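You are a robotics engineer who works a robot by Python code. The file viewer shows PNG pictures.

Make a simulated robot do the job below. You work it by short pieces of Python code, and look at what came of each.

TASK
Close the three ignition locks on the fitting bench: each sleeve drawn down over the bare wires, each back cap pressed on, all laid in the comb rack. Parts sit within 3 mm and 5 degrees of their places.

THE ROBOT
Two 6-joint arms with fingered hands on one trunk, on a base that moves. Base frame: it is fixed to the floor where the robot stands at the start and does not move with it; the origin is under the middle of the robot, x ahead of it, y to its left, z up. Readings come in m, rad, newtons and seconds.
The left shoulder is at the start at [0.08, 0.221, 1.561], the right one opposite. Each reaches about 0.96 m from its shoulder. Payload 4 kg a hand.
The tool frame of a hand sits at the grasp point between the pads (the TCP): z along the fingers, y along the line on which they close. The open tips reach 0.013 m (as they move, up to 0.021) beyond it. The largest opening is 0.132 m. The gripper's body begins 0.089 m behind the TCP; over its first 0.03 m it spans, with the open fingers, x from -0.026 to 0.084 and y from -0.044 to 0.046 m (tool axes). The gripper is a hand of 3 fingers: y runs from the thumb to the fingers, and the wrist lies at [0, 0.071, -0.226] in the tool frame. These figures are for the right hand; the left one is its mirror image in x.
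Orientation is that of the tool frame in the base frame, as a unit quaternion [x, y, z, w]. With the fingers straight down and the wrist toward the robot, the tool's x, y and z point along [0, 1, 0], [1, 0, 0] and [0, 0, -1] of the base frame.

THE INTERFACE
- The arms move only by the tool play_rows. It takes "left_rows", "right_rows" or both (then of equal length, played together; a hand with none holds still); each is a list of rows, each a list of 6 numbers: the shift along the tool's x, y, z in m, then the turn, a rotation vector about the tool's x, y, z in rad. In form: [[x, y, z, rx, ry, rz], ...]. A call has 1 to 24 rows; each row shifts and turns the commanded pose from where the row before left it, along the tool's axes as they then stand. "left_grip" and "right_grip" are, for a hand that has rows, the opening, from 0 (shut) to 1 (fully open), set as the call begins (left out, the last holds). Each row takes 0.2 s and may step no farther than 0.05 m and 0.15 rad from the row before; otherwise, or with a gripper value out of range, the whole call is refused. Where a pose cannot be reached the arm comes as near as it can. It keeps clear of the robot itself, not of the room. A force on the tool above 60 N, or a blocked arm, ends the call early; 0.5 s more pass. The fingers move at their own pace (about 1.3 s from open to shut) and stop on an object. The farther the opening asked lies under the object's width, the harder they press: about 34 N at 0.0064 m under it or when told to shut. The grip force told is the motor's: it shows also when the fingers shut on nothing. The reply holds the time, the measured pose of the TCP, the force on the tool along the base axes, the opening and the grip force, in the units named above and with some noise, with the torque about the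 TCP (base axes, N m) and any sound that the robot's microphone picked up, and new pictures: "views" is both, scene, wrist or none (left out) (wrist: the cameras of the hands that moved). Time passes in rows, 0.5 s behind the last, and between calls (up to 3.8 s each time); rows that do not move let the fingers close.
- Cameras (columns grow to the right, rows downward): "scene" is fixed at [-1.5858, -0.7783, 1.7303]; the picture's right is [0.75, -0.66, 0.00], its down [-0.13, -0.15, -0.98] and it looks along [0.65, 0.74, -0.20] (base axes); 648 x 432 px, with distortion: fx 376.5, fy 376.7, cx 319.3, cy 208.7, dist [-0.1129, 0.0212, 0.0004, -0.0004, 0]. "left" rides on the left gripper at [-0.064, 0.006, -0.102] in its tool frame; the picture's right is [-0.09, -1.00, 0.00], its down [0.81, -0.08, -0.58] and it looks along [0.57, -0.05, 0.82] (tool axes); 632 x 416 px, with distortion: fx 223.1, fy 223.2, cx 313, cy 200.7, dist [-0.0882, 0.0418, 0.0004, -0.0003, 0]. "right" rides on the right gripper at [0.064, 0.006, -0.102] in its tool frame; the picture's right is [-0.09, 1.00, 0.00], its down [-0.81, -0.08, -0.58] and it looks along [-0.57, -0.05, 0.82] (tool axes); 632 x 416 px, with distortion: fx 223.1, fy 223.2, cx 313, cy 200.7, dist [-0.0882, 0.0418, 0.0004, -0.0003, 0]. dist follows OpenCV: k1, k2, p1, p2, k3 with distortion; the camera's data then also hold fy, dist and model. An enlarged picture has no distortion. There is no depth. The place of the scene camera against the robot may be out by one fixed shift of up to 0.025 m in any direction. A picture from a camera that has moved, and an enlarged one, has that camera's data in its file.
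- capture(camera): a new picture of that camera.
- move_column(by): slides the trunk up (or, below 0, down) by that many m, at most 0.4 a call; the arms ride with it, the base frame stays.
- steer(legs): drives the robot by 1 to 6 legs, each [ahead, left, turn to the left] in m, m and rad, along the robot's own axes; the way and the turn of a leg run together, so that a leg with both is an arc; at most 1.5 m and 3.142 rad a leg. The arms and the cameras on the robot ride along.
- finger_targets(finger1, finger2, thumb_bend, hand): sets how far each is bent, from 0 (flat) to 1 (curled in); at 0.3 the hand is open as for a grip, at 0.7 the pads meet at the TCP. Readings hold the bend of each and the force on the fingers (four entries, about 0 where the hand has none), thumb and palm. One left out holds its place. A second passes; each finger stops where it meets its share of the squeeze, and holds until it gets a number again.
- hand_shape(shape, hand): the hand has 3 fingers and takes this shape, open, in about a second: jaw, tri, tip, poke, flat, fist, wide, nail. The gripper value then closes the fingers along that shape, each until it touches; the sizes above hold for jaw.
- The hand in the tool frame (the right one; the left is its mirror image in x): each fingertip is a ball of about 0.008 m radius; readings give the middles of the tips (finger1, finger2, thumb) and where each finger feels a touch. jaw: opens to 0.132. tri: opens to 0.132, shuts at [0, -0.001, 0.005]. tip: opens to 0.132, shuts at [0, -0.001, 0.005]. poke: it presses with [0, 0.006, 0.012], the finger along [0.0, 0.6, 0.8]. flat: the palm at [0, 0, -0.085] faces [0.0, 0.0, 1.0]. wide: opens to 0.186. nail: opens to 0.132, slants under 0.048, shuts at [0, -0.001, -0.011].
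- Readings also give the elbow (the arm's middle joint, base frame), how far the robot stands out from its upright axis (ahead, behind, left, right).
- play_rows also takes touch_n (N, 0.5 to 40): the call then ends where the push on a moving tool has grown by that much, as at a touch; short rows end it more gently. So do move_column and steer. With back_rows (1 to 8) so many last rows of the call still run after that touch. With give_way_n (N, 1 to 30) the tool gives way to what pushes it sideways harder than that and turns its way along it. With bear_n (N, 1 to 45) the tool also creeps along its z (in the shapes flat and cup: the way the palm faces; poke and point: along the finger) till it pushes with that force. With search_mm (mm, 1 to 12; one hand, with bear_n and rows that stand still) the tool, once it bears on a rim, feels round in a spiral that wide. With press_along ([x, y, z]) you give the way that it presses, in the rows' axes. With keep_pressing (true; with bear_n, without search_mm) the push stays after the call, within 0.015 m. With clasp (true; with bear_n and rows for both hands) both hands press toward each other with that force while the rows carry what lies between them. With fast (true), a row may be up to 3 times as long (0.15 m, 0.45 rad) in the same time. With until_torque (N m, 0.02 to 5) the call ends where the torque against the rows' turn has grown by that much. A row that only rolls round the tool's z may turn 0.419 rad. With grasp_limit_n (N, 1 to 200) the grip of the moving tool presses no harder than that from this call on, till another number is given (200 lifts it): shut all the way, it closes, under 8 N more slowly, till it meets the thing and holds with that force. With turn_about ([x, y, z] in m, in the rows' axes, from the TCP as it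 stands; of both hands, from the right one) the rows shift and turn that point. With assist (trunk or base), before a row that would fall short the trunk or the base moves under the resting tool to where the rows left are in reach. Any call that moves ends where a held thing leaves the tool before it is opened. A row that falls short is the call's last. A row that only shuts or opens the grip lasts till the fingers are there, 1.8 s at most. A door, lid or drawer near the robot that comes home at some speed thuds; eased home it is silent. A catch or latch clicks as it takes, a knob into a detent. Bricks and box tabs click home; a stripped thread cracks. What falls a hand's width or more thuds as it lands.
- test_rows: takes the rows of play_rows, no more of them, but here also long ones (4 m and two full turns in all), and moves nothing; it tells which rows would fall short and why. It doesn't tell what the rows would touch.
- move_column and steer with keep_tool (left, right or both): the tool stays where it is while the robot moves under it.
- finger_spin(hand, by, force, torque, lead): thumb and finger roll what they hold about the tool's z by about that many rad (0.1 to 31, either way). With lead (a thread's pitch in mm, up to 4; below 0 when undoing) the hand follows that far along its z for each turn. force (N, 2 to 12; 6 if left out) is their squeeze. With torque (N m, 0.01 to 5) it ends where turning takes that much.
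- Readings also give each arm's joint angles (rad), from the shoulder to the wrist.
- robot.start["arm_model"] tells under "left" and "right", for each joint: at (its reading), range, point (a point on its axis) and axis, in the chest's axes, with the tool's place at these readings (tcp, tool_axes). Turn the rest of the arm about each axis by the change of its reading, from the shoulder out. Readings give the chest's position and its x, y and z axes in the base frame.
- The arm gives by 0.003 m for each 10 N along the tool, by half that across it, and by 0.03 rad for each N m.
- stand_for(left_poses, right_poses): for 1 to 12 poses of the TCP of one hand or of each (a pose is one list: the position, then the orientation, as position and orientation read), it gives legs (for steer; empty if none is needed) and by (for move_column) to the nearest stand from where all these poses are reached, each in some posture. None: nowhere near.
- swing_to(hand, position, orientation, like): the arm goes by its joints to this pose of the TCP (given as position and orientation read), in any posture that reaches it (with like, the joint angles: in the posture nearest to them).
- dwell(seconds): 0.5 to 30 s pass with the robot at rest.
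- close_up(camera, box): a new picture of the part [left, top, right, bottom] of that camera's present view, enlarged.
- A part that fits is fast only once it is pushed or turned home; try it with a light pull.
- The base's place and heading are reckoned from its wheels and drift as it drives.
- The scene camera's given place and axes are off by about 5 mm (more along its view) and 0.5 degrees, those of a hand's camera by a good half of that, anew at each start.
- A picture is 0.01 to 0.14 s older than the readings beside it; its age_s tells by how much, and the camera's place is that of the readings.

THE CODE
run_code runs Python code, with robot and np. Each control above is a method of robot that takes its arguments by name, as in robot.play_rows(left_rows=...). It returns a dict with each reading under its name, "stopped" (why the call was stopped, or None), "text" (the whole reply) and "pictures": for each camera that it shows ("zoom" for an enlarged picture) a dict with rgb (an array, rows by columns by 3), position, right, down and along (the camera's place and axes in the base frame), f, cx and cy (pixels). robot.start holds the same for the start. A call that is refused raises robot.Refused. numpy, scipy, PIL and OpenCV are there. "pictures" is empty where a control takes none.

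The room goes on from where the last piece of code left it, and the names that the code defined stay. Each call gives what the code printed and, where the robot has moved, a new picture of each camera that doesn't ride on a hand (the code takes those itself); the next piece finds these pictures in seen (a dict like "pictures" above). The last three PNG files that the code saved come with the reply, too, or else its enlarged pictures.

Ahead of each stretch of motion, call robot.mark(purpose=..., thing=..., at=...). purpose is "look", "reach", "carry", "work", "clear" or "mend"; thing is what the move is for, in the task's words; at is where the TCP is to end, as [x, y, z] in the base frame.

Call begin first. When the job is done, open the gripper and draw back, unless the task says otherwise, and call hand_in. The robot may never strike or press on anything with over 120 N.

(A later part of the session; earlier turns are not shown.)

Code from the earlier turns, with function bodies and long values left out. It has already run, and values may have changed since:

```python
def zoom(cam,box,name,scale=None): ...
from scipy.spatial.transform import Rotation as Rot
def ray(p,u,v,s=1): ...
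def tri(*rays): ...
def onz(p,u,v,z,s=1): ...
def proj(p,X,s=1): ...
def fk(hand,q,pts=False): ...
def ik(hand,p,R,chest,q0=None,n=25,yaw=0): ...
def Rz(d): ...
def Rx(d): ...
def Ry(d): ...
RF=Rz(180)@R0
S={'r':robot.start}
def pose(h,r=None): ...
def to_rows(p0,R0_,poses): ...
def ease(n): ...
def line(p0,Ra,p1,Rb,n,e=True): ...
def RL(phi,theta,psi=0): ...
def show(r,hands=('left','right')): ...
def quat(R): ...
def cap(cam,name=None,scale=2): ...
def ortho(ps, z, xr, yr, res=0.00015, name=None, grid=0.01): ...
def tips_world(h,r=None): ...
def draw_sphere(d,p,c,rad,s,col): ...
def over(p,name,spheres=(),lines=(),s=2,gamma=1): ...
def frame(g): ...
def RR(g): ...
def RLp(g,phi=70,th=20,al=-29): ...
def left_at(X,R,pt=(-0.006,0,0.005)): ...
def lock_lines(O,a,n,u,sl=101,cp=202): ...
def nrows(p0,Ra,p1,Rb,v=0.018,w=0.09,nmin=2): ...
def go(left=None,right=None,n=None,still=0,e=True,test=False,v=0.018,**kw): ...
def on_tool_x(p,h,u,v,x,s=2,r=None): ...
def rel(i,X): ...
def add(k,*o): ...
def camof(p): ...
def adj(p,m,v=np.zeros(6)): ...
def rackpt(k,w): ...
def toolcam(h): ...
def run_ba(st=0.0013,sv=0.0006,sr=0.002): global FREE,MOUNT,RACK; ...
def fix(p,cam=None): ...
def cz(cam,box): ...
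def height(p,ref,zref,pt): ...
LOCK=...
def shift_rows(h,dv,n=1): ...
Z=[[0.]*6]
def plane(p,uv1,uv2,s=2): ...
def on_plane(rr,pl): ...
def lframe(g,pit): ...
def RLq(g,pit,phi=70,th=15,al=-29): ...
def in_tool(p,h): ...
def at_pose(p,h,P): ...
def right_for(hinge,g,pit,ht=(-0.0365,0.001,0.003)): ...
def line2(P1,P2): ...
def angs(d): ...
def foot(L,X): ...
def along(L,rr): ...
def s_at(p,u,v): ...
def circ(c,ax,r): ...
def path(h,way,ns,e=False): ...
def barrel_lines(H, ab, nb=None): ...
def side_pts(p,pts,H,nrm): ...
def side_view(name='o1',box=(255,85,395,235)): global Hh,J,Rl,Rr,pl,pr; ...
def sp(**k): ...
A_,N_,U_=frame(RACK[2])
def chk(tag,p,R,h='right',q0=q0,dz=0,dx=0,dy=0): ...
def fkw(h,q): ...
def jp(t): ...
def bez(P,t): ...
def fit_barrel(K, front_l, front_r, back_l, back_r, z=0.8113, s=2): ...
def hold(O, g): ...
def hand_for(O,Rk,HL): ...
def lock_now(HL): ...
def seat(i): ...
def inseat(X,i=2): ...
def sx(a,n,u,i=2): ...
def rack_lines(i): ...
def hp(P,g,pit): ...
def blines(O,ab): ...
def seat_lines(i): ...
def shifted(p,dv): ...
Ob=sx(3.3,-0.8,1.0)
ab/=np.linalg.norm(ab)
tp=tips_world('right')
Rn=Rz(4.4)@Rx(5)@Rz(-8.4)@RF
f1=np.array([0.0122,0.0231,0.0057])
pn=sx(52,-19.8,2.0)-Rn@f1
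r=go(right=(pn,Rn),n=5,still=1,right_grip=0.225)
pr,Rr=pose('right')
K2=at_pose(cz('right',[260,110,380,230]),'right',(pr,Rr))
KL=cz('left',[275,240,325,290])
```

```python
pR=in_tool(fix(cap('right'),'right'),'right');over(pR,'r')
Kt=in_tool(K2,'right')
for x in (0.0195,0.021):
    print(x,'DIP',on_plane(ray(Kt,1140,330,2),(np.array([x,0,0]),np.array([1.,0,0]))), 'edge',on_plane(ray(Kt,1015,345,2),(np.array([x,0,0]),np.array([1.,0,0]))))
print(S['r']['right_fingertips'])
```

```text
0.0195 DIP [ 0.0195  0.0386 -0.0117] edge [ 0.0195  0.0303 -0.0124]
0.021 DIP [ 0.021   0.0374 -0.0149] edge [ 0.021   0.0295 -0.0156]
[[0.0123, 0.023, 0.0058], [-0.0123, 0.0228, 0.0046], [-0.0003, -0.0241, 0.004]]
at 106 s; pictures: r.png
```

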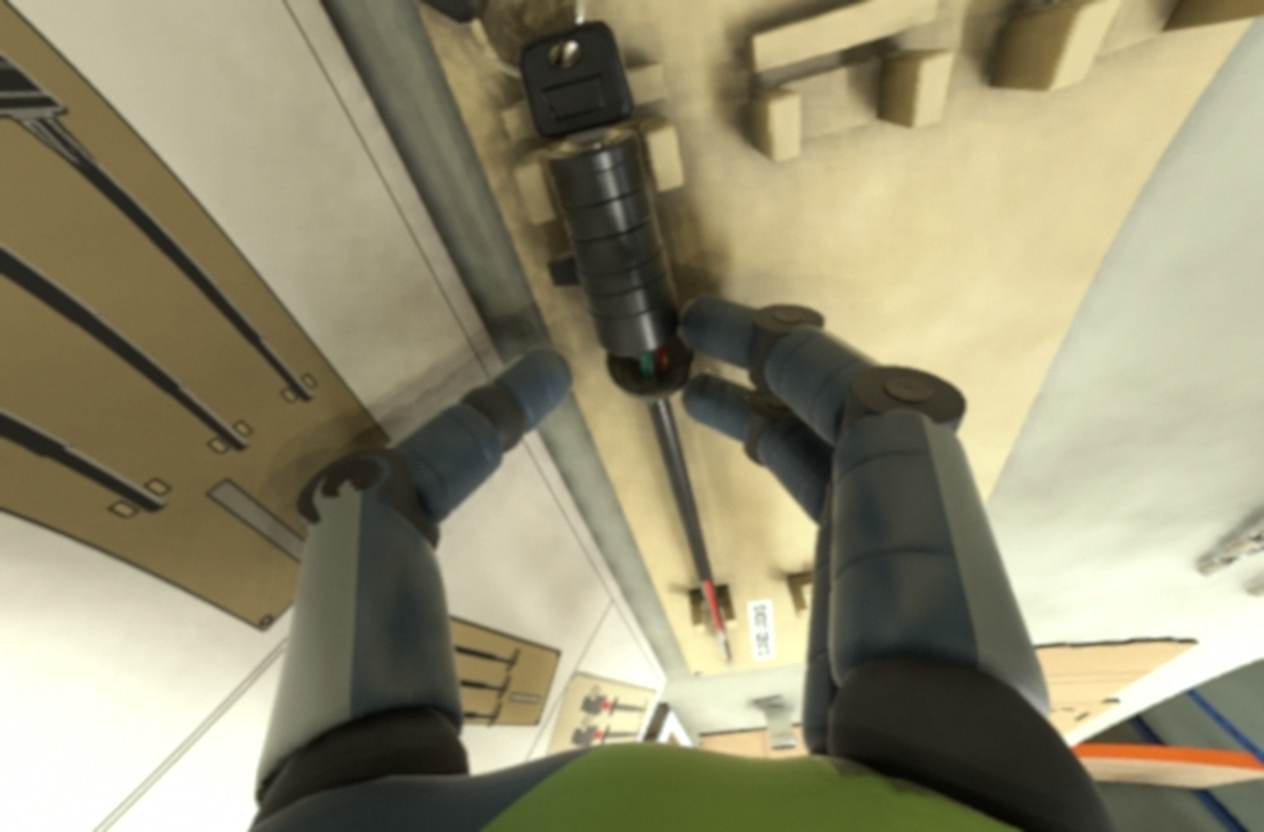

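```python
O2,g2=LOCK[2];O2=np.array(O2);a2,n2,u2=frame(g2)
T2=O2+a2*0.0365+U_*0.0045;R2=RR(g2)
pa=pr-N_*0.004+A_*0.0015+U_*0.003
P=[(pa,Rr)]
tt=ease(15);rv=Rot.from_matrix(R2@Rr.T).as_rotvec()
P+=[(bez([pa,pa+U_*0.075,T2+U_*0.075+N_*0.03,T2+U_*0.024],t),Rot.from_rotvec(rv*t).as_matrix()@Rr) for t in tt]
print(np.array([p for p,_ in P]).round(3))
robot.mark(purpose="reach",thing="middle lock",at=[float(x) for x in T2])
r=robot.play_rows(right_rows=to_rows(pr,Rr,P)+Z,right_grip=0.24);show(r,['right'])
pr,Rr=pose('right')
K2=at_pose(cz('right',[240,70,400,240]),'right',(pr,Rr))
over(K2,'o1',lines=lock_lines(O2,a2,n2,u2),gamma=0.55)
```

```text
[[ 1.008  0.08   0.828]
 [ 1.006  0.079  0.837]
 [ 1.002  0.077  0.847]
 [ 0.993  0.074  0.857]
 [ 0.979  0.068  0.866]
 [ 0.959  0.061  0.873]
 [ 0.935  0.052  0.878]
 [ 0.908  0.041  0.881]
 [ 0.879  0.03   0.881]
 [ 0.85   0.02   0.878]
 [ 0.824  0.011  0.874]
 [ 0.801  0.003  0.868]
 [ 0.783 -0.003  0.861]
 [ 0.77  -0.007  0.854]
 [ 0.762 -0.009  0.847]
 [ 0.757 -0.01   0.84 ]]
t 110.9 stopped: None
  right [ 0.7556 -0.011   0.8401] F [0.2, 0.7, 0.8] T [0.0, 0.02, 0.01] gap 0.0314 grip 0.0 q [-0.431, 0.117, 0.0, 1.984, -0.211, -1.433, -2.859]
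  | right joints allow a turn about the tool's z of: [1.222, 0.0]
at 111 s; pictures: scene, o1.png
```

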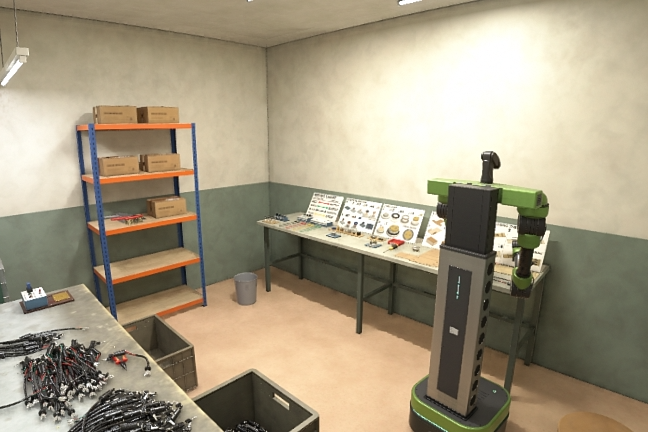

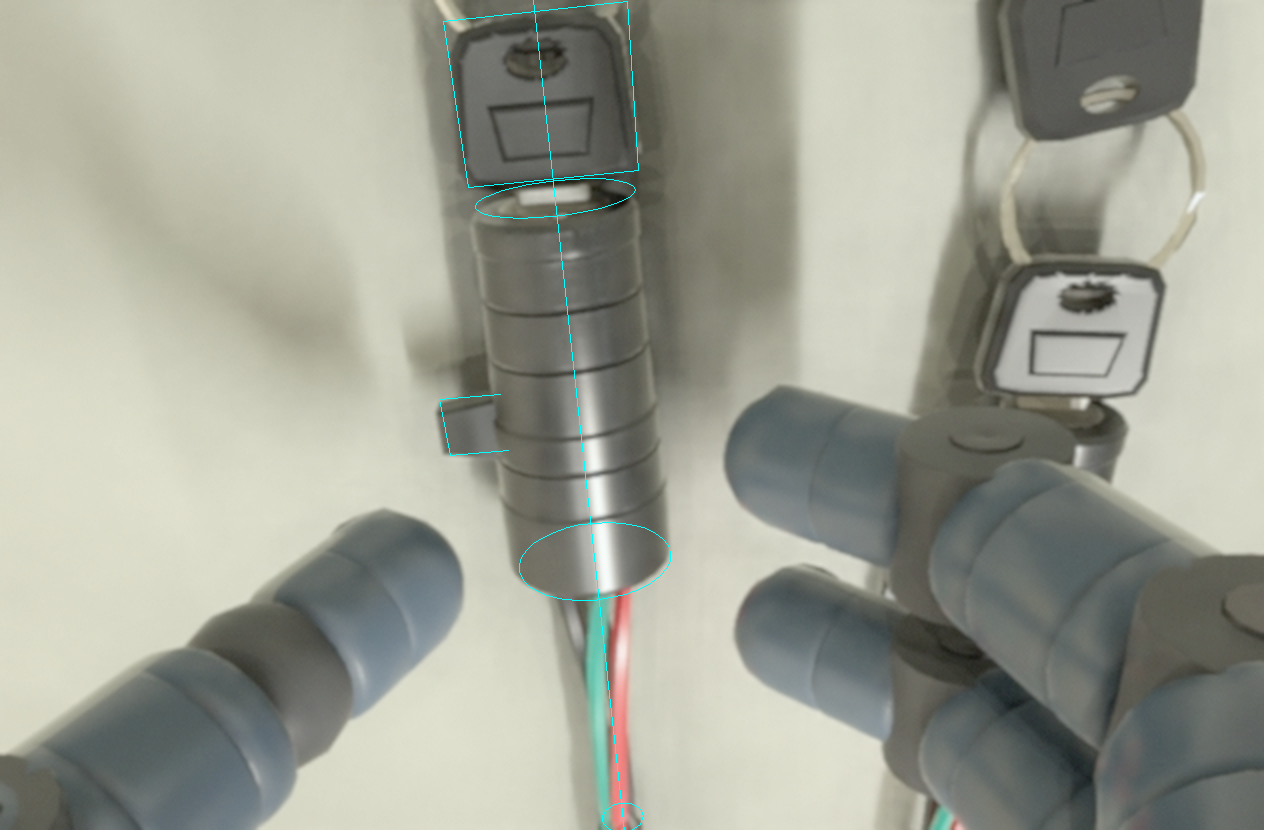

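```python
T2=O2+a2*0.0372+n2*0.0002;T2[2]=0.8170;R2=RR(6.0)
r=go(right=(T2,R2),n=4,still=1)
pr,Rr=pose('right')
K2=at_pose(cz('right',[250,90,390,240]),'right',(pr,Rr))
over(K2,'o1',lines=lock_lines(O2,a2,n2,u2),spheres=[(t,0.0073) for t in tips_world('right')],gamma=0.55)
print([rel(2,t) for t in tips_world('right')])
```

```text
t 112.0 stopped: None
  left [0.9199 0.2795 0.9596] F [-0.2, 0.2, -0.5] T [-0.02, 0.0, 0.01] gap 0.0525 grip 0.0 q [-0.007, 0.583, 0.0, 1.669, -0.227, -1.581, -2.864]
  right [ 0.7584 -0.0088  0.8175] F [0.1, -0.1, -0.1] T [0.01, -0.01, 0.01] gap 0.0314 grip 0.0 q [-0.433, 0.098, 0.0, 1.939, -0.213, -1.365, -2.841]
  | right joints allow a turn about the tool's z of: [1.222, 0.0]
[array([ 25.1, -21.1,   0.1]), array([ 49.5, -21.6,   2.1]), array([37.3, 26.7,  2.1])]
at 112 s; pictures: scene, o1.png
```

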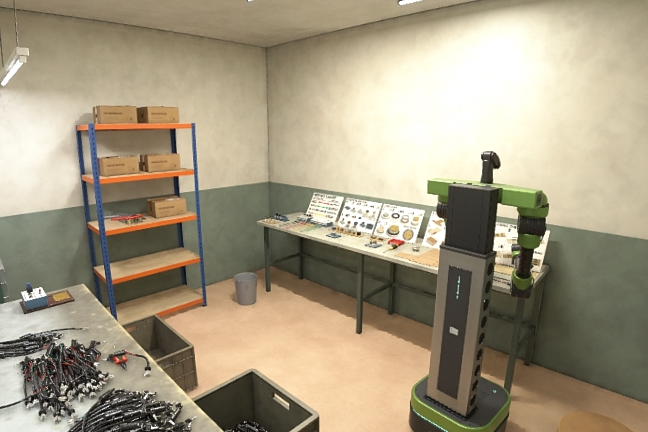

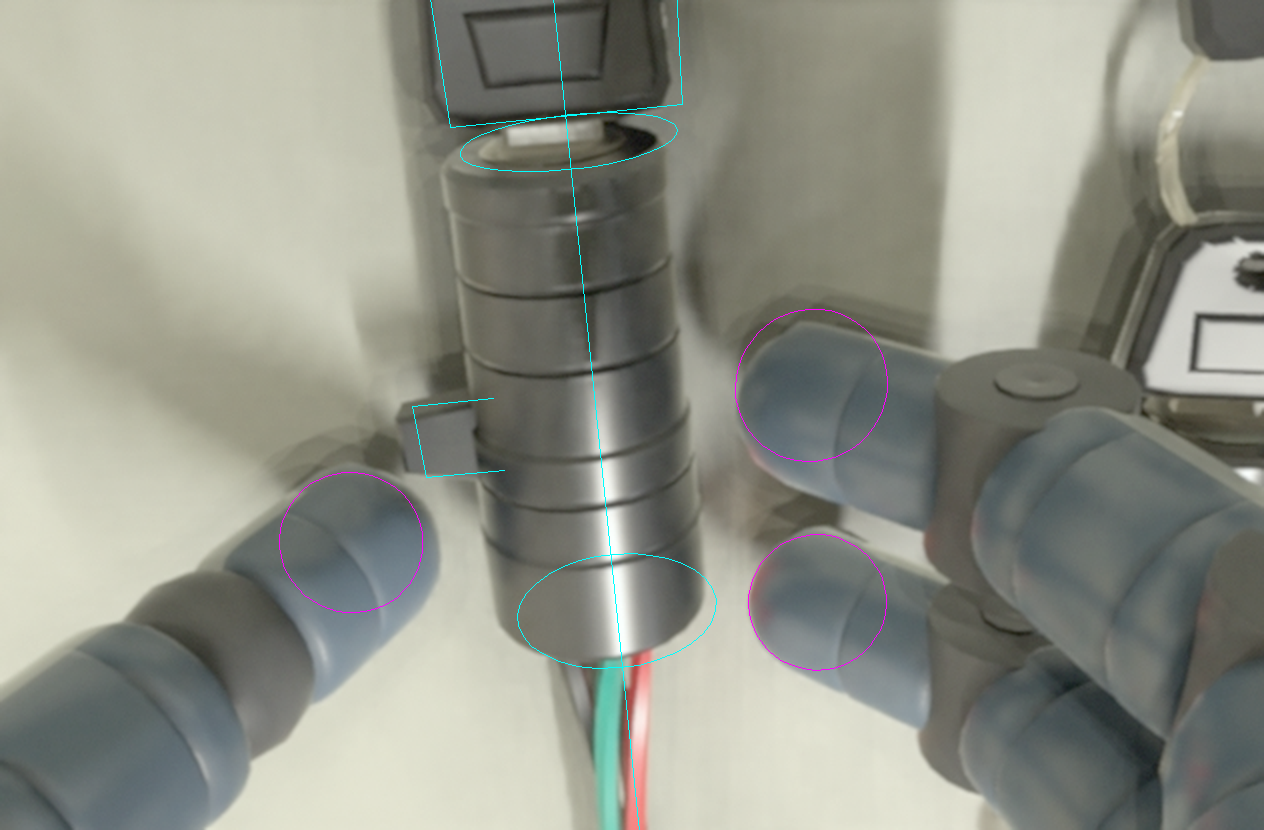

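```python
r=robot.play_rows(right_rows=shift_rows('right',-U_*0.0008-n2*0.0005,1)+Z*6,right_grip=0.13);show(r,['right'])
print(r['right_bend'],r['right_finger forces'],r['right_fingertips'])
pr,Rr=pose('right')
K2=at_pose(cz('right',[250,70,390,250]),'right',(pr,Rr))
over(K2,'o1',lines=lock_lines(O2,a2,n2,u2),gamma=0.55)
```

```text
t 114.5 stopped: None
  right [ 0.7563 -0.0072  0.8168] F [-0.2, 0.2, -0.8] T [-0.03, 0.03, -0.02] gap 0.0182 grip 7.0 q [-0.435, 0.096, 0.0, 1.939, -0.213, -1.363, -2.84]
  | left_mean force: [0.14, -0.03, -0.25] | right_mean force: [0.15, -0.04, 0.13] | right_touch: [[0.01, 0.0137, 0.005], [-0.0062, 0.0109, 0.0028], [0.002, -0.0114, 0.0043]] | right joints allow a turn about the tool's z of: [1.222, 0.0]
[0.64, 0.68, 0.65] [6.3, 2.1, 0.1, 0.1, 7.4, 0.0] [[0.0117, 0.0176, 0.0057], [-0.0116, 0.0122, 0.0041], [-0.0008, -0.0161, 0.0027]]
at 114 s; pictures: scene, o1.png
```

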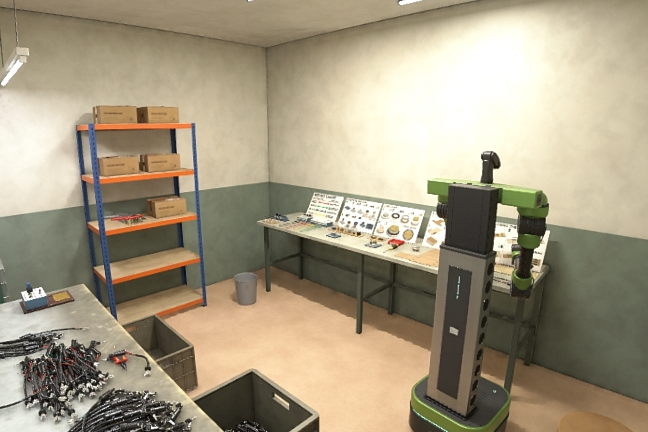

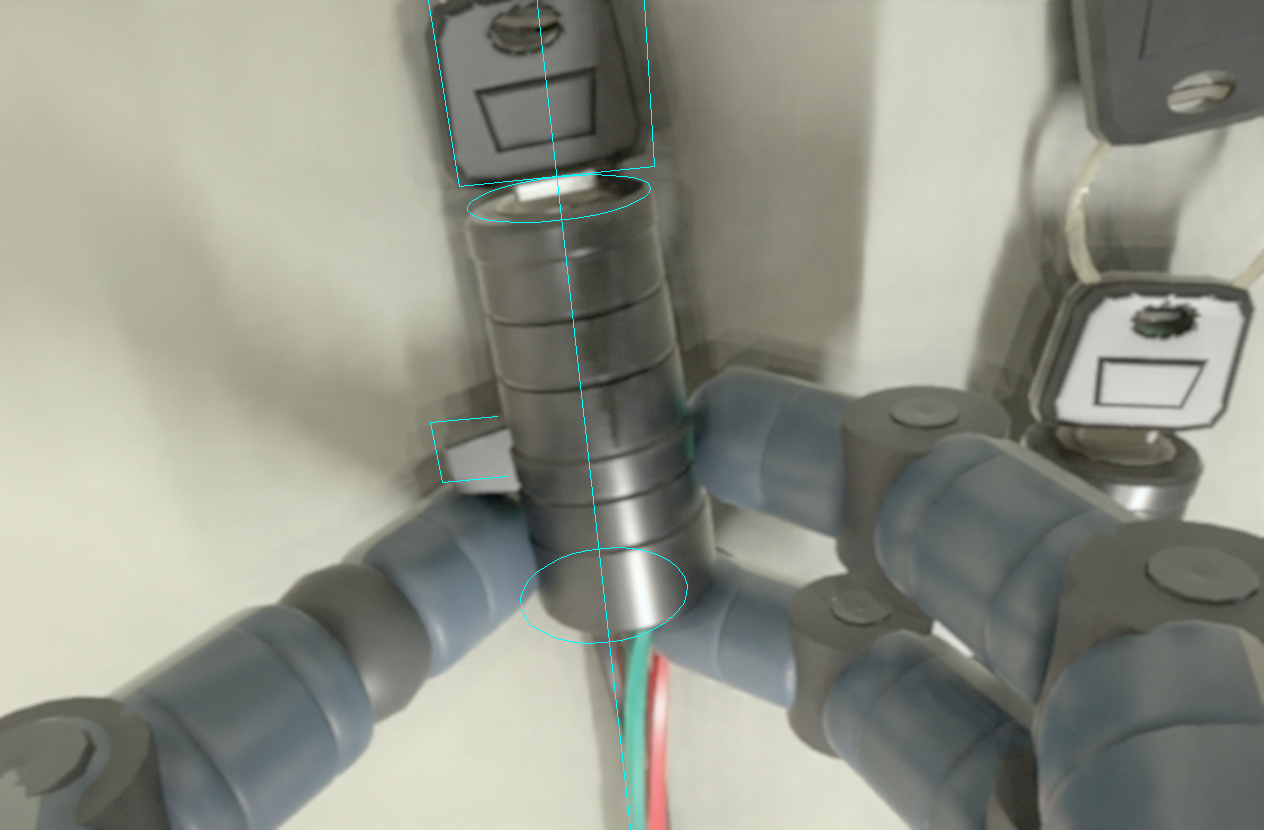

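```python
r=robot.dwell(seconds=1.0);show(r,['right'])
print(r['right_bend'],r['right_finger forces'],r['right_fingertips'])
K2b=at_pose(cz('right',[250,70,390,250]),'right',(pr,Rr))
over(K2b,'o1',lines=lock_lines(O2,a2,n2,u2),gamma=0.55)
pR=at_pose(fix(cap('right'),'right'),'right',(pr,Rr));over(pR,'r')
```

```text
t 115.5 stopped: None
  right [ 0.7563 -0.0072  0.8166] F [0.0, 0.3, -1.3] T [0.0, -0.01, -0.02] gap 0.0191 grip 11.5 q [-0.435, 0.096, 0.0, 1.937, -0.213, -1.363, -2.84]
  | left_mean force: [0.28, 0.28, -0.13] | right_mean force: [0.03, -0.17, 0.02] | right_touch: [[0.0106, 0.0123, 0.0041], [-0.004, 0.0116, 0.0036], [0.0018, -0.0122, 0.0031]]
[0.65, 0.68, 0.64] [7.0, 1.0, 0.0, 0.1, 8.9, 0.0] [[0.0129, 0.0176, 0.0048], [-0.0116, 0.0122, 0.0041], [0.0002, -0.0166, 0.0033]]
at 115 s; pictures: scene, o1.png, r.png
```

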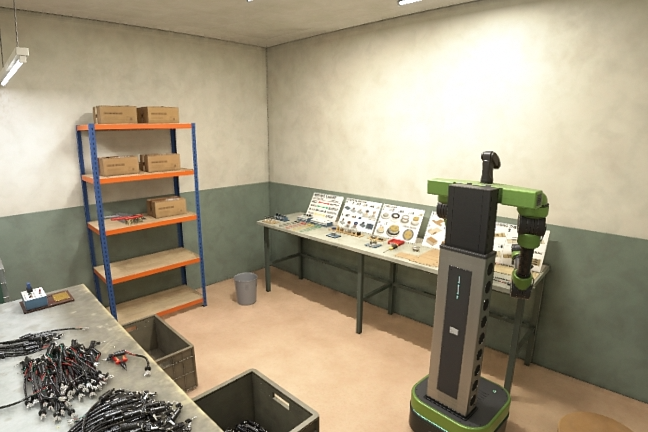

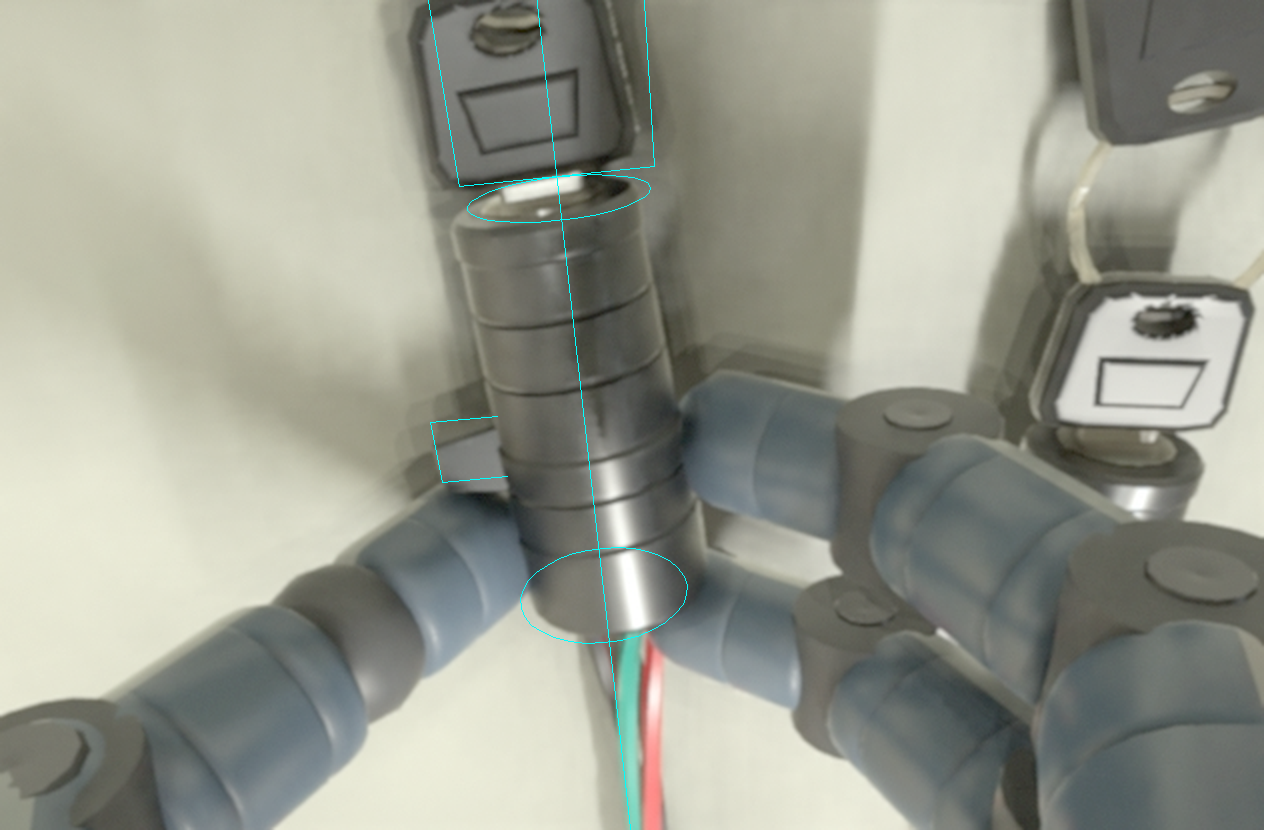

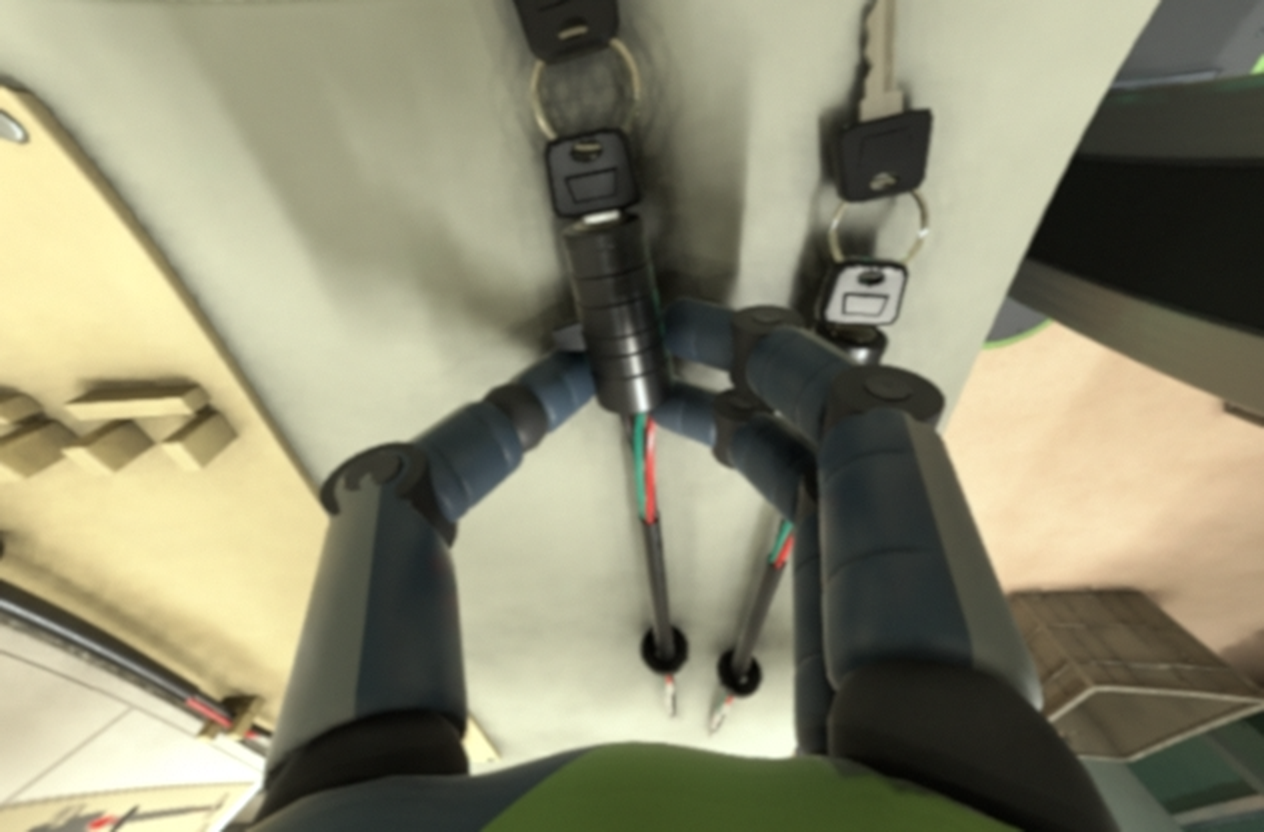

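```python
T2=O2+a2*0.0280+n2*0.0030;T2[2]=0.8167;R2=RR(7.0)
pr,Rr=pose('right')
robot.mark(purpose="mend",thing="middle lock (grip anew)",at=[float(x) for x in T2])
r=robot.play_rows(right_rows=Z*2+to_rows(pr,Rr,line(pr,Rr,T2,R2,3))+Z,right_grip=0.30);show(r,['right'])
pr,Rr=pose('right')
K2=at_pose(cz('right',[240,100,390,240]),'right',(pr,Rr))
over(K2,'o1',lines=lock_lines(O2,a2,n2,u2),spheres=[(t,0.0073) for t in tips_world('right')],gamma=0.55)
print([rel(2,t) for t in tips_world('right')])
KL=cz('left',[110,200,190,270]);over(KL,'o2',gamma=0.6)
```

```text
t 117.7 stopped: None
  right [ 0.7584 -0.0192  0.8169] F [-0.2, -1.5, 0.3] T [0.01, 0.0, -0.04] gap 0.0393 grip 0.0 q [-0.405, 0.093, 0.0, 1.943, -0.183, -1.358, -2.88]
  | right joints allow a turn about the tool's z of: [1.396, 0.0]
[array([ 15.9, -27.2,   0.5]), array([ 37.8, -25.9,   0.1]), array([27.1, 29.7,  1.9])]
at 118 s; pictures: scene, o1.png, o2.png
```

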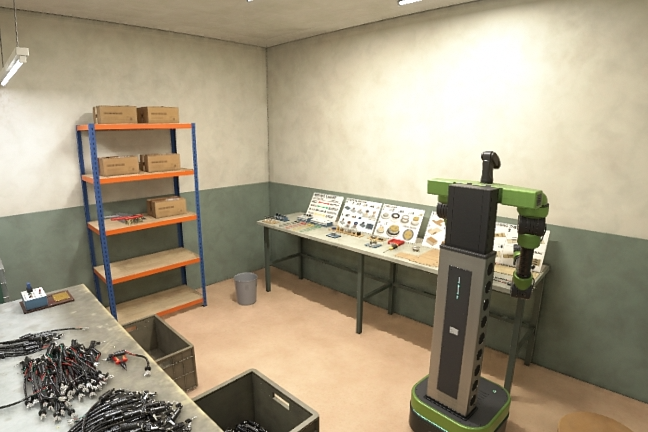

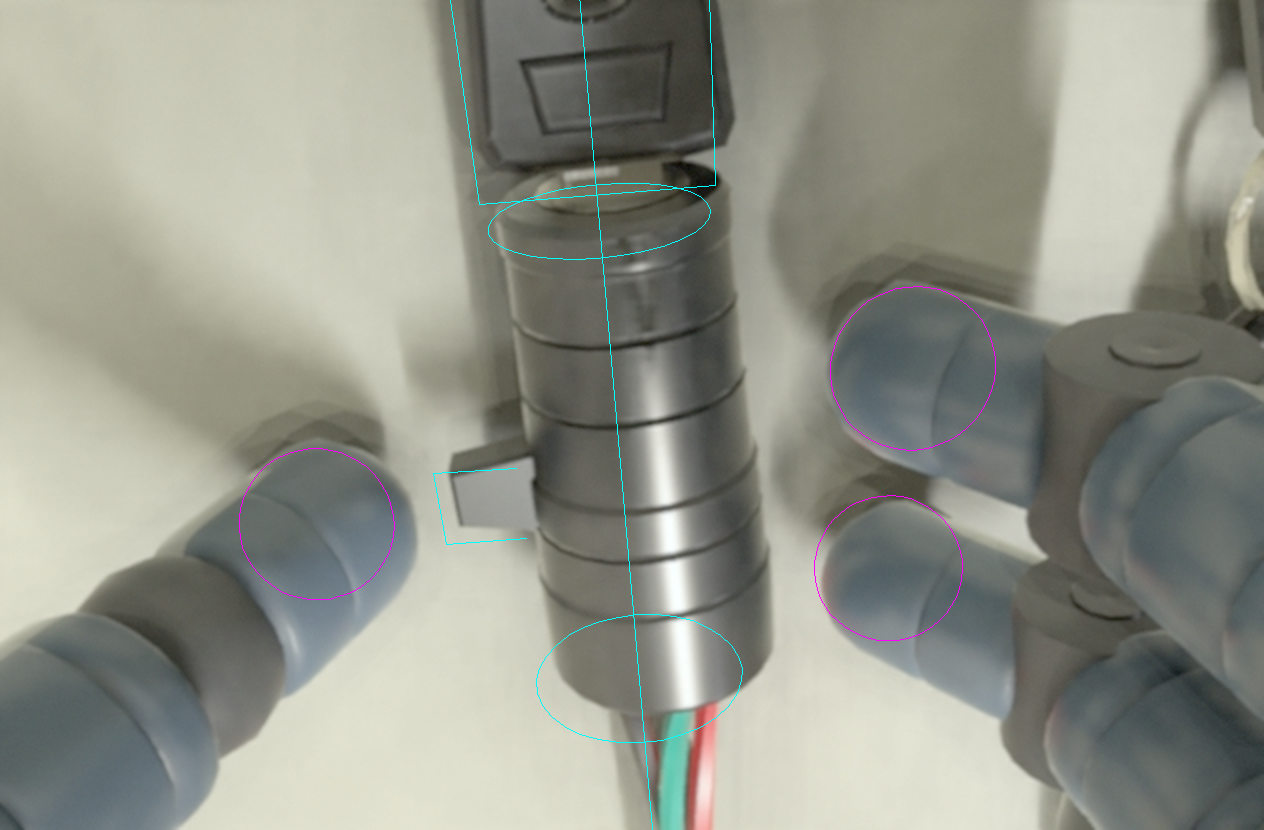

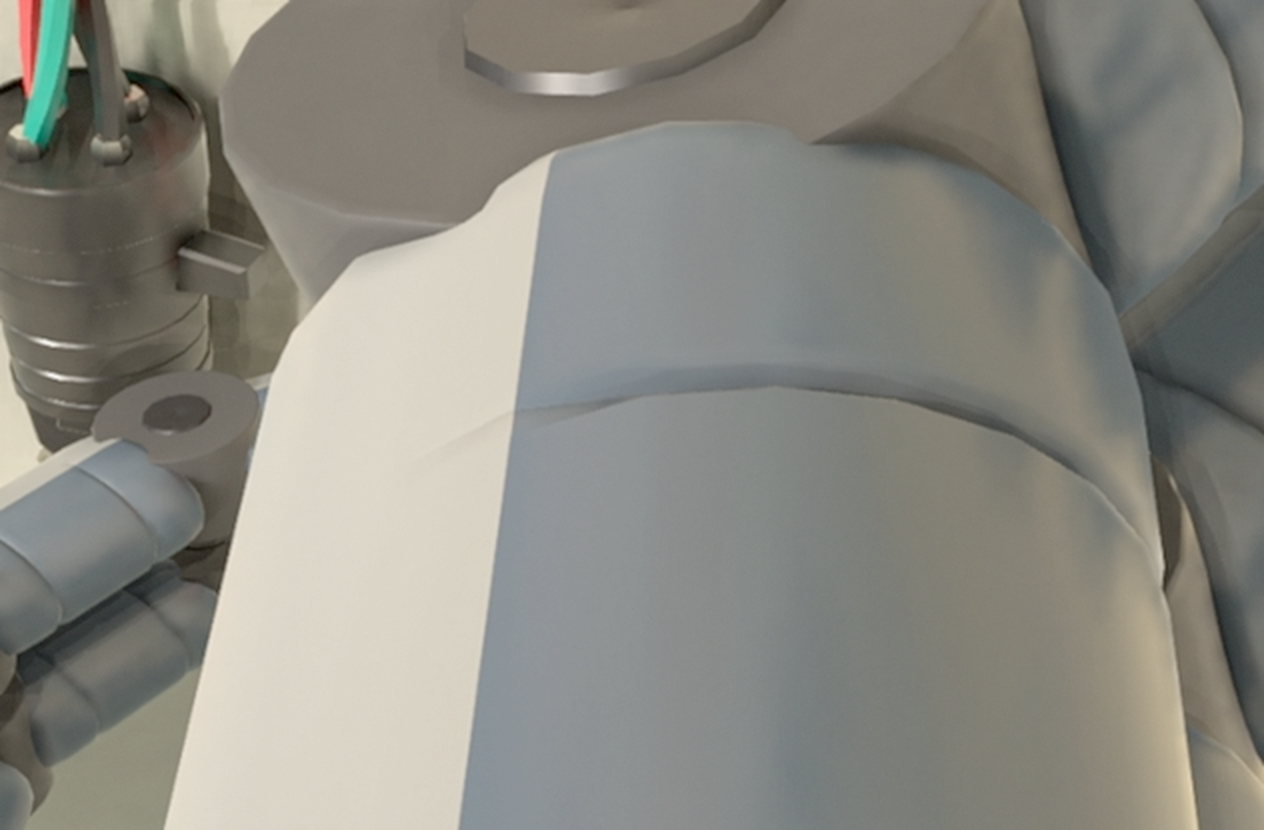

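```python
dv=-a2*0.0013+n2*0.0016-U_*0.0006
robot.mark(purpose="reach",thing="middle lock",at=[float(x) for x in pr+dv])
r=robot.play_rows(right_rows=shift_rows('right',dv,1)+Z);
r=robot.play_rows(right_rows=Z*5,right_grip=0.155);show(r,['right'])
print(r['right_bend'],r['right_finger forces'],r['right_fingertips'])
```

```text
t 120.1 stopped: None
  right [ 0.7619 -0.0207  0.8161] F [1.3, -0.3, -0.1] T [-0.01, -0.02, 0.0] gap 0.0262 grip 31.2 q [-0.398, 0.096, 0.0, 1.937, -0.18, -1.353, -2.885]
  | left_mean force: [-0.12, -0.15, 0.23] | right_mean force: [0.14, -0.07, -0.07] | right_touch: [[0.0125, 0.0153, 0.0035], [-0.0102, 0.016, 0.0043], [-0.0005, -0.0134, 0.0023]] | right joints allow a turn about the tool's z of: [1.396, 0.0]
[0.63, 0.62, 0.62] [14.4, 15.8, 0.0, 0.0, 30.2, 0.0] [[0.0113, 0.0196, 0.0052], [-0.0122, 0.0212, 0.0054], [0.0, -0.0192, 0.0025]]
at 120 s; pictures: scene
```

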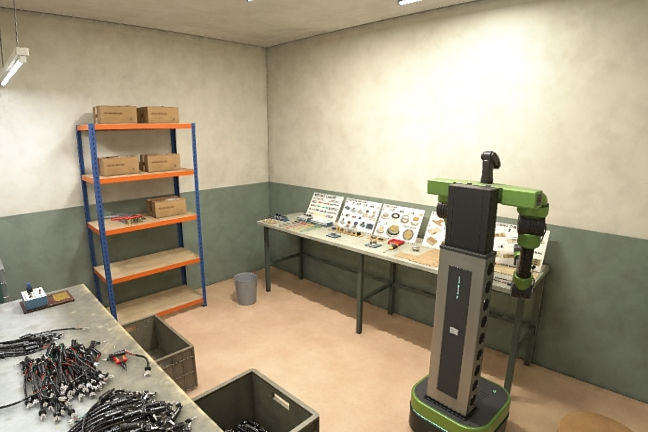

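```python
pr,Rr=pose('right')
K2=at_pose(cz('right',[240,90,390,250]),'right',(pr,Rr))
over(K2,'o1',lines=lock_lines(O2,a2,n2,u2),gamma=0.55)
```

```text
at 120 s; pictures: o1.png
```

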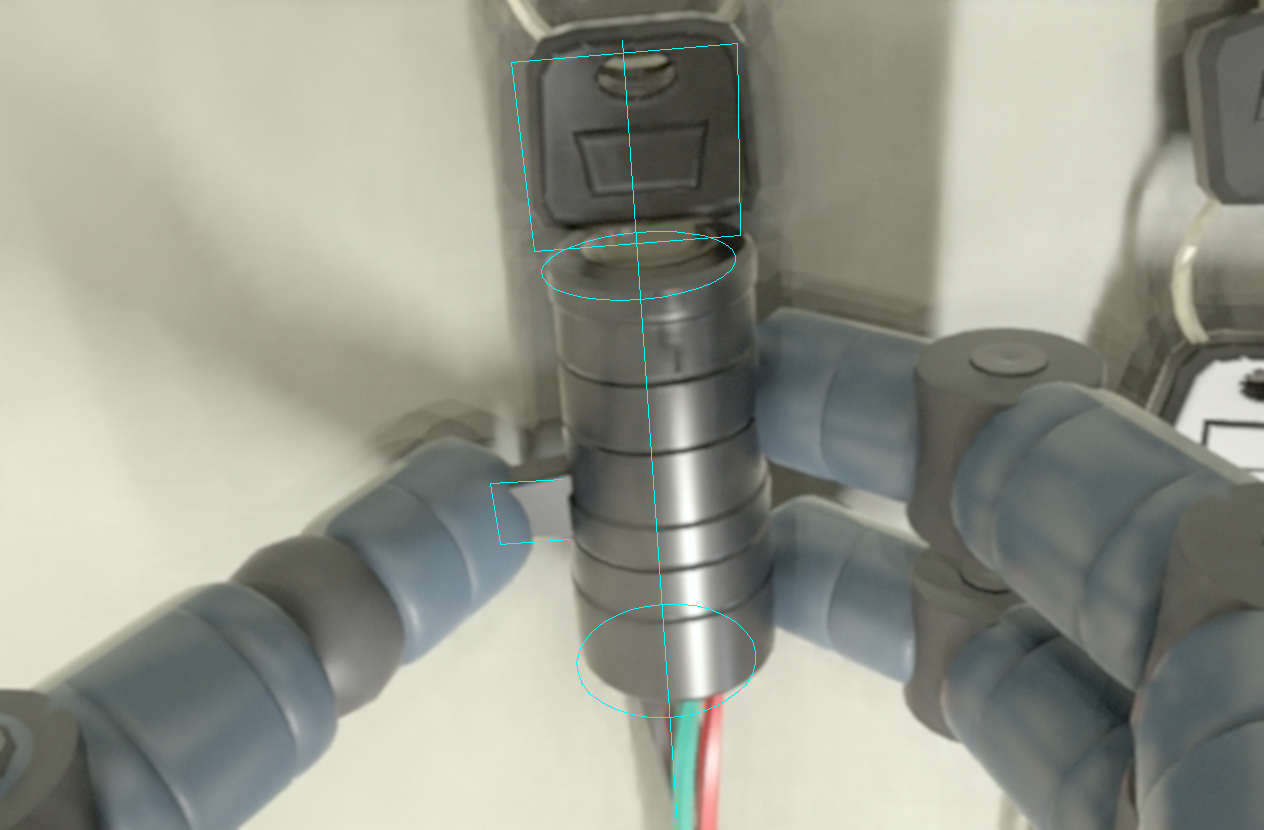

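```python
F,B=fit_barrel(K2,(548,262),(756,247),(579,652),(774,640),z=0.8118)
gk=angs((B-F)/np.linalg.norm(B-F))[0]
pL=fix(cap('left'),'left')
KC=cz('left',[60,60,170,190]);over(KC,'o2',gamma=0.6)
Ok=np.array([F[0],F[1],0.8118]);HL=hold(Ok,gk);print(gk,HL[0])
WA=hand_for(Ok+U_*0.006,Rz(gk)@Rx(14),HL)
WB=hand_for(sx(2,0,32,1),Rz(4.4)@Rx(17),HL)
q=S['r']['right_joint angles']
chk('A',*WA,q0=q);chk('B',*WB,q0=q);chk('C',*hand_for(sx(8.5,0,1,1),Rz(4.4),HL),q0=q)
```

```text
[ 0.7594 -0.047   0.8118] [0.754  0.0012 0.8118] 0.048527353540572485 (6.38, 0.0)
6.38 [0.0258 0.0057 0.0042]
A [ 0.762 -0.022  0.828] err 0.0000 [-0.26  0.08  0.    1.96  0.1  -1.32 -2.91] elbow [ 0.39 -0.17  0.92]
B [0.962 0.039 0.86 ] err 0.0000 [-0.26  0.65  0.    1.2   0.13 -1.11 -2.88] elbow [ 0.57 -0.12  1.02]
C [0.961 0.048 0.822] err 0.0000 [-0.38  0.69  0.    1.03 -0.21 -1.06 -2.81] elbow [ 0.57 -0.09  1.03]
at 120 s; pictures: o2.png
```

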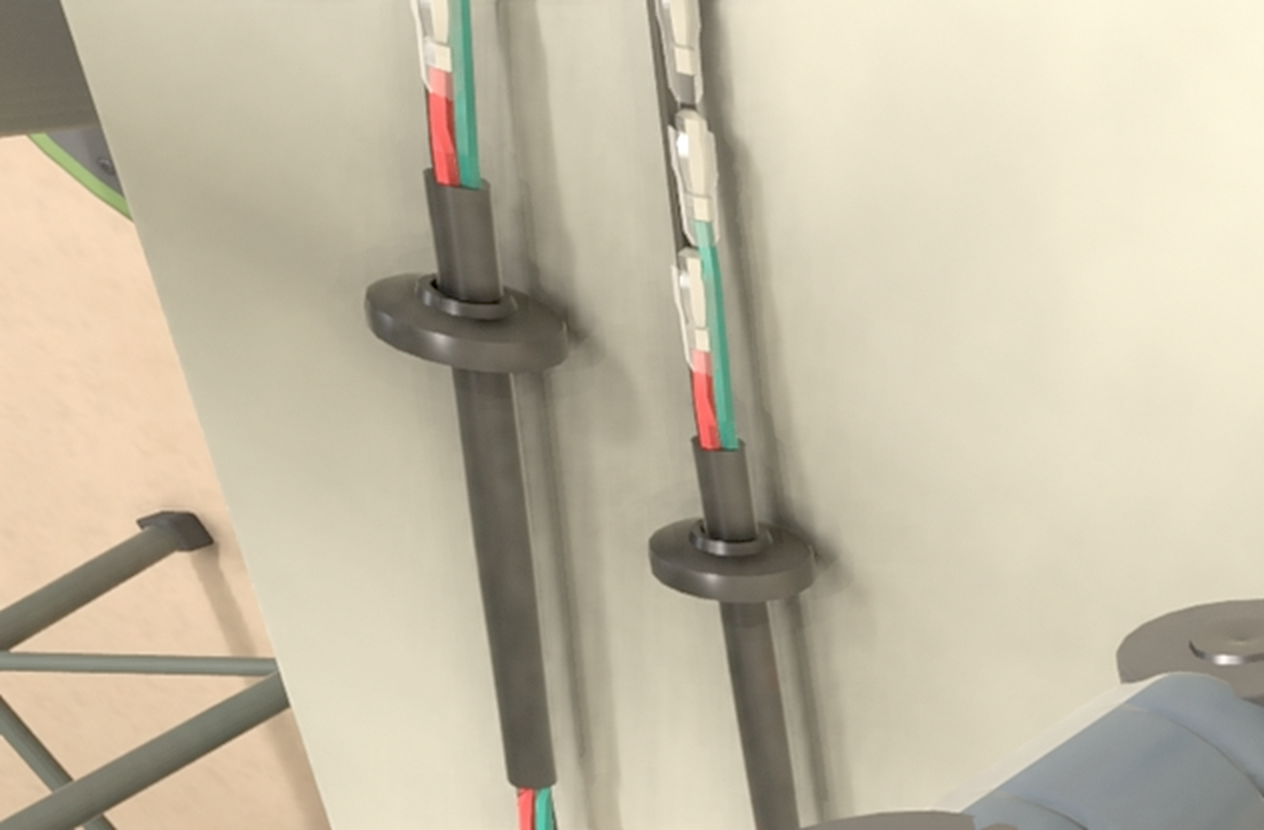

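```python
WA=hand_for(Ok+U_*0.006,Rz(gk)@Rx(13),HL)
WA2=hand_for(Ok+U_*0.034+N_*0.018+A_*0.006,Rz(5.5)@Rx(18),HL)
robot.mark(purpose="carry",thing="middle lock",at=[float(x) for x in hand_for(sx(8.5,0,1,1),Rz(4.4),HL)[0]])
r=robot.play_rows(right_rows=path('right',[WA,WA2],[4,5]));show(r,['right'])
pr,Rr=pose('right');O,Rk=lock_now(HL)
pR=at_pose(fix(cap('right'),'right'),'right',(pr,Rr));pL=fix(cap('left'),'left')
over(pR,'r',lines=blines(O,Rk[:,1]));over(pL,'l')
```

```text
t 122.5 stopped: None
  right [ 0.781  -0.0147  0.8569] F [0.9, 0.2, 0.5] T [-0.03, -0.02, 0.03] gap 0.0263 grip 31.6 q [-0.23, 0.141, 0.0, 1.977, 0.161, -1.374, -2.878]
  | right_touch: [[0.0116, 0.0129, 0.0038], [-0.0109, 0.0161, 0.0032], [0.0, -0.012, 0.0018]] | right joints allow a turn about the tool's z of: [1.222, 0.0]
at 123 s; pictures: scene, r.png, l.png
```

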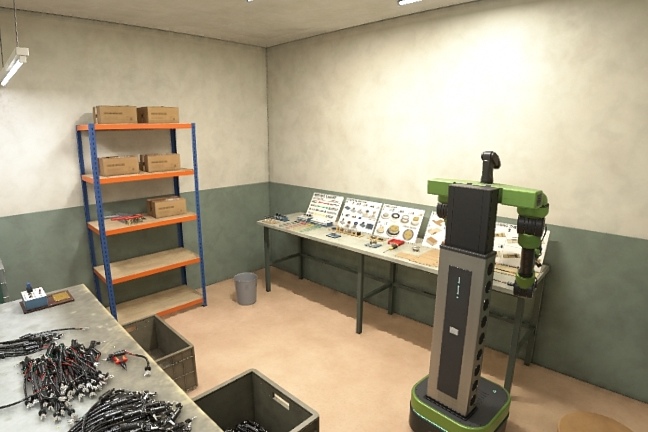

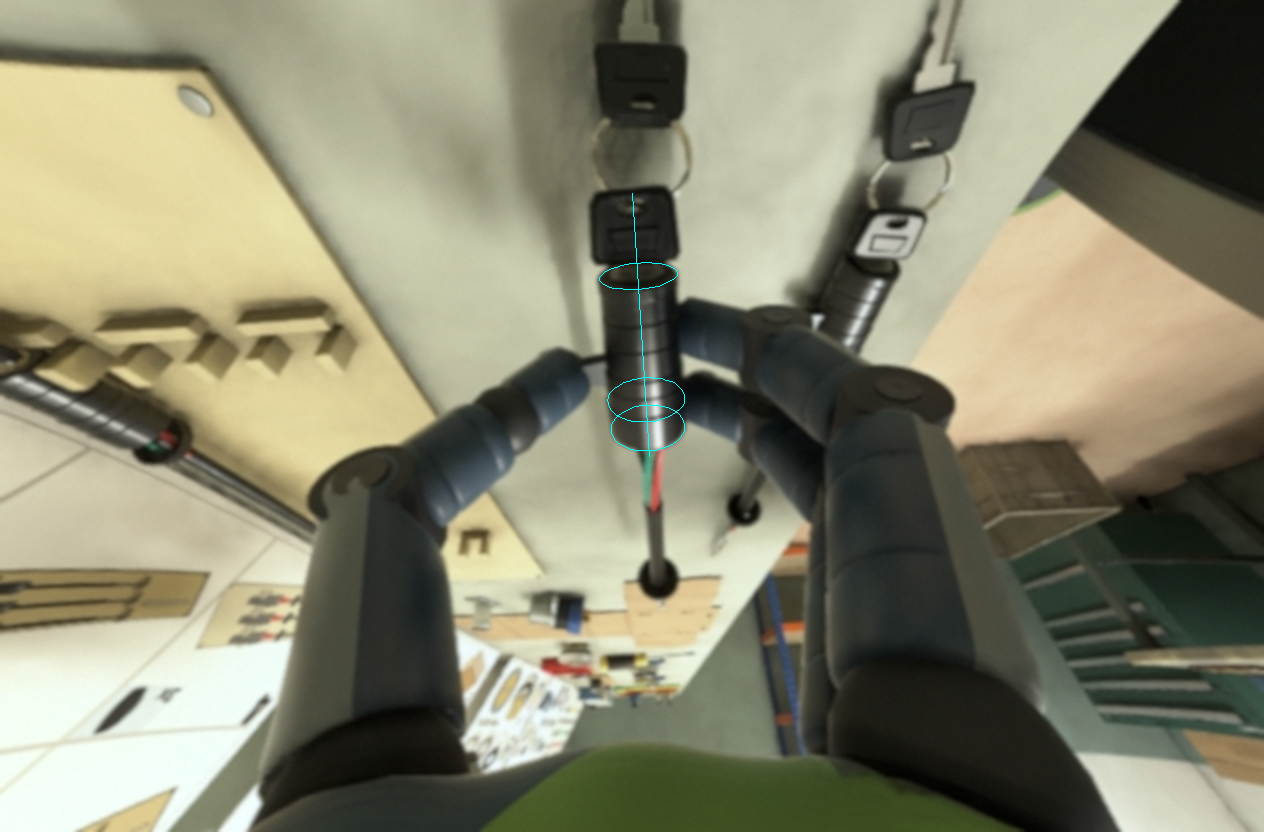

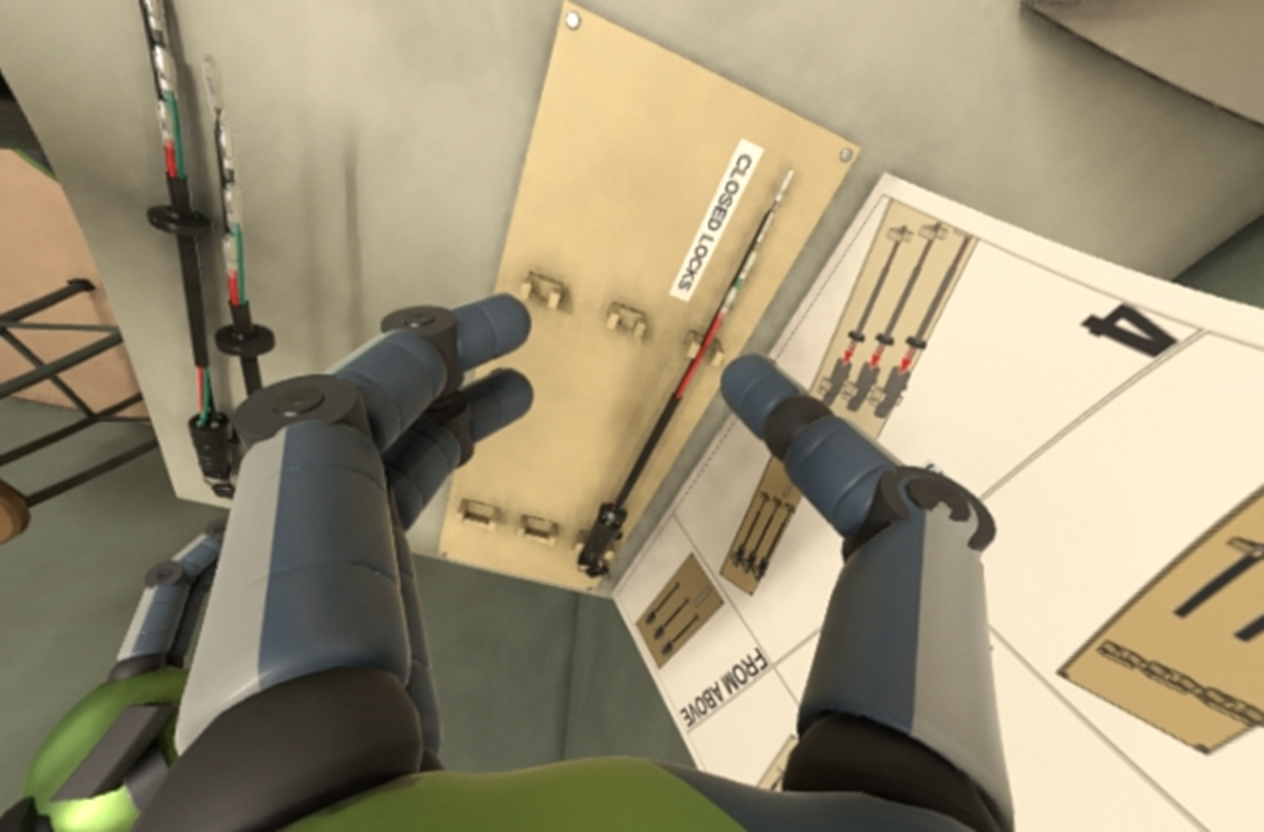

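```python
t=tri(ray(pR,659,579,2),ray(pL,244,338,2));Hk=O+Rk[:,1]*0.0485;d=t[0]-Hk;print(t,Hk,angs(d/np.linalg.norm(d)),np.linalg.norm(d))
O_t=sx(-1,0,42,1)
CPs=[O,O+[0.03,0.012,0.055],O_t+[-0.035,-0.012,0.045],O_t]
tt=ease(16)
pts=[hand_for(bez(CPs,t),Rz(5.5-1.1*t)@Rx(18),HL) for t in tt]
print(np.array([bez(CPs,t) for t in tt]).round(3))
```

```text
(array([0.7566, 0.1606, 0.8629]), [0.0005, 0.0005]) [0.7733 0.0075 0.8597] (6.24, 1.17) 0.1540961503695039
[[ 0.782 -0.037  0.851]
 [ 0.788 -0.035  0.859]
 [ 0.796 -0.032  0.866]
 [ 0.806 -0.029  0.873]
 [ 0.819 -0.026  0.879]
 [ 0.833 -0.022  0.884]
 [ 0.85  -0.017  0.887]
 [ 0.866 -0.013  0.889]
 [ 0.883 -0.009  0.889]
 [ 0.9   -0.004  0.888]
 [ 0.915 -0.     0.885]
 [ 0.928  0.003  0.88 ]
 [ 0.939  0.006  0.875]
 [ 0.947  0.009  0.869]
 [ 0.954  0.011  0.864]
 [ 0.959  0.012  0.858]]
at 123 s; pictures: none, as the robot has not moved
```

```python
pts=[hand_for(bez(CPs,t),Rz(5.5-1.8*t)@Rx(18),HL) for t in tt]
r=robot.play_rows(right_rows=to_rows(pr,Rr,pts)+Z);show(r,['right'])
pr,Rr=pose('right');O,Rk=lock_now(HL);print(inseat(O,1))
KL2=cz('left',[270,90,380,230]);over(KL2,'o2',lines=rack_lines(1))
KR=at_pose(cz('right',[280,215,380,315]),'right',(pr,Rr));over(KR,'o3',lines=rack_lines(1)+rack_lines(0)[1:2]+rack_lines(2)[1:2])
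K2=at_pose(cz('right',[220,70,420,240]),'right',(pr,Rr));over(K2,'o1',lines=seat_lines(1)+seat_lines(0)+seat_lines(2)+blines(O,Rk[:,1]),gamma=0.7)
```

```text
t 126.1 stopped: None
  right [0.9623 0.036  0.8719] F [0.6, -0.2, -1.1] T [-0.08, 0.02, -0.01] gap 0.0262 grip 29.0 q [-0.248, 0.627, 0.0, 1.276, 0.129, -1.15, -2.857]
  | right_touch: [[0.0118, 0.0135, 0.0046], [-0.0109, 0.0147, 0.0045], [0.0, -0.0133, 0.003]] | right joints allow a turn about the tool's z of: [1.92, 0.0]
[-1.1 -0.5 43.4]
at 126 s; pictures: scene, o2.png, o3.png, o1.png
```

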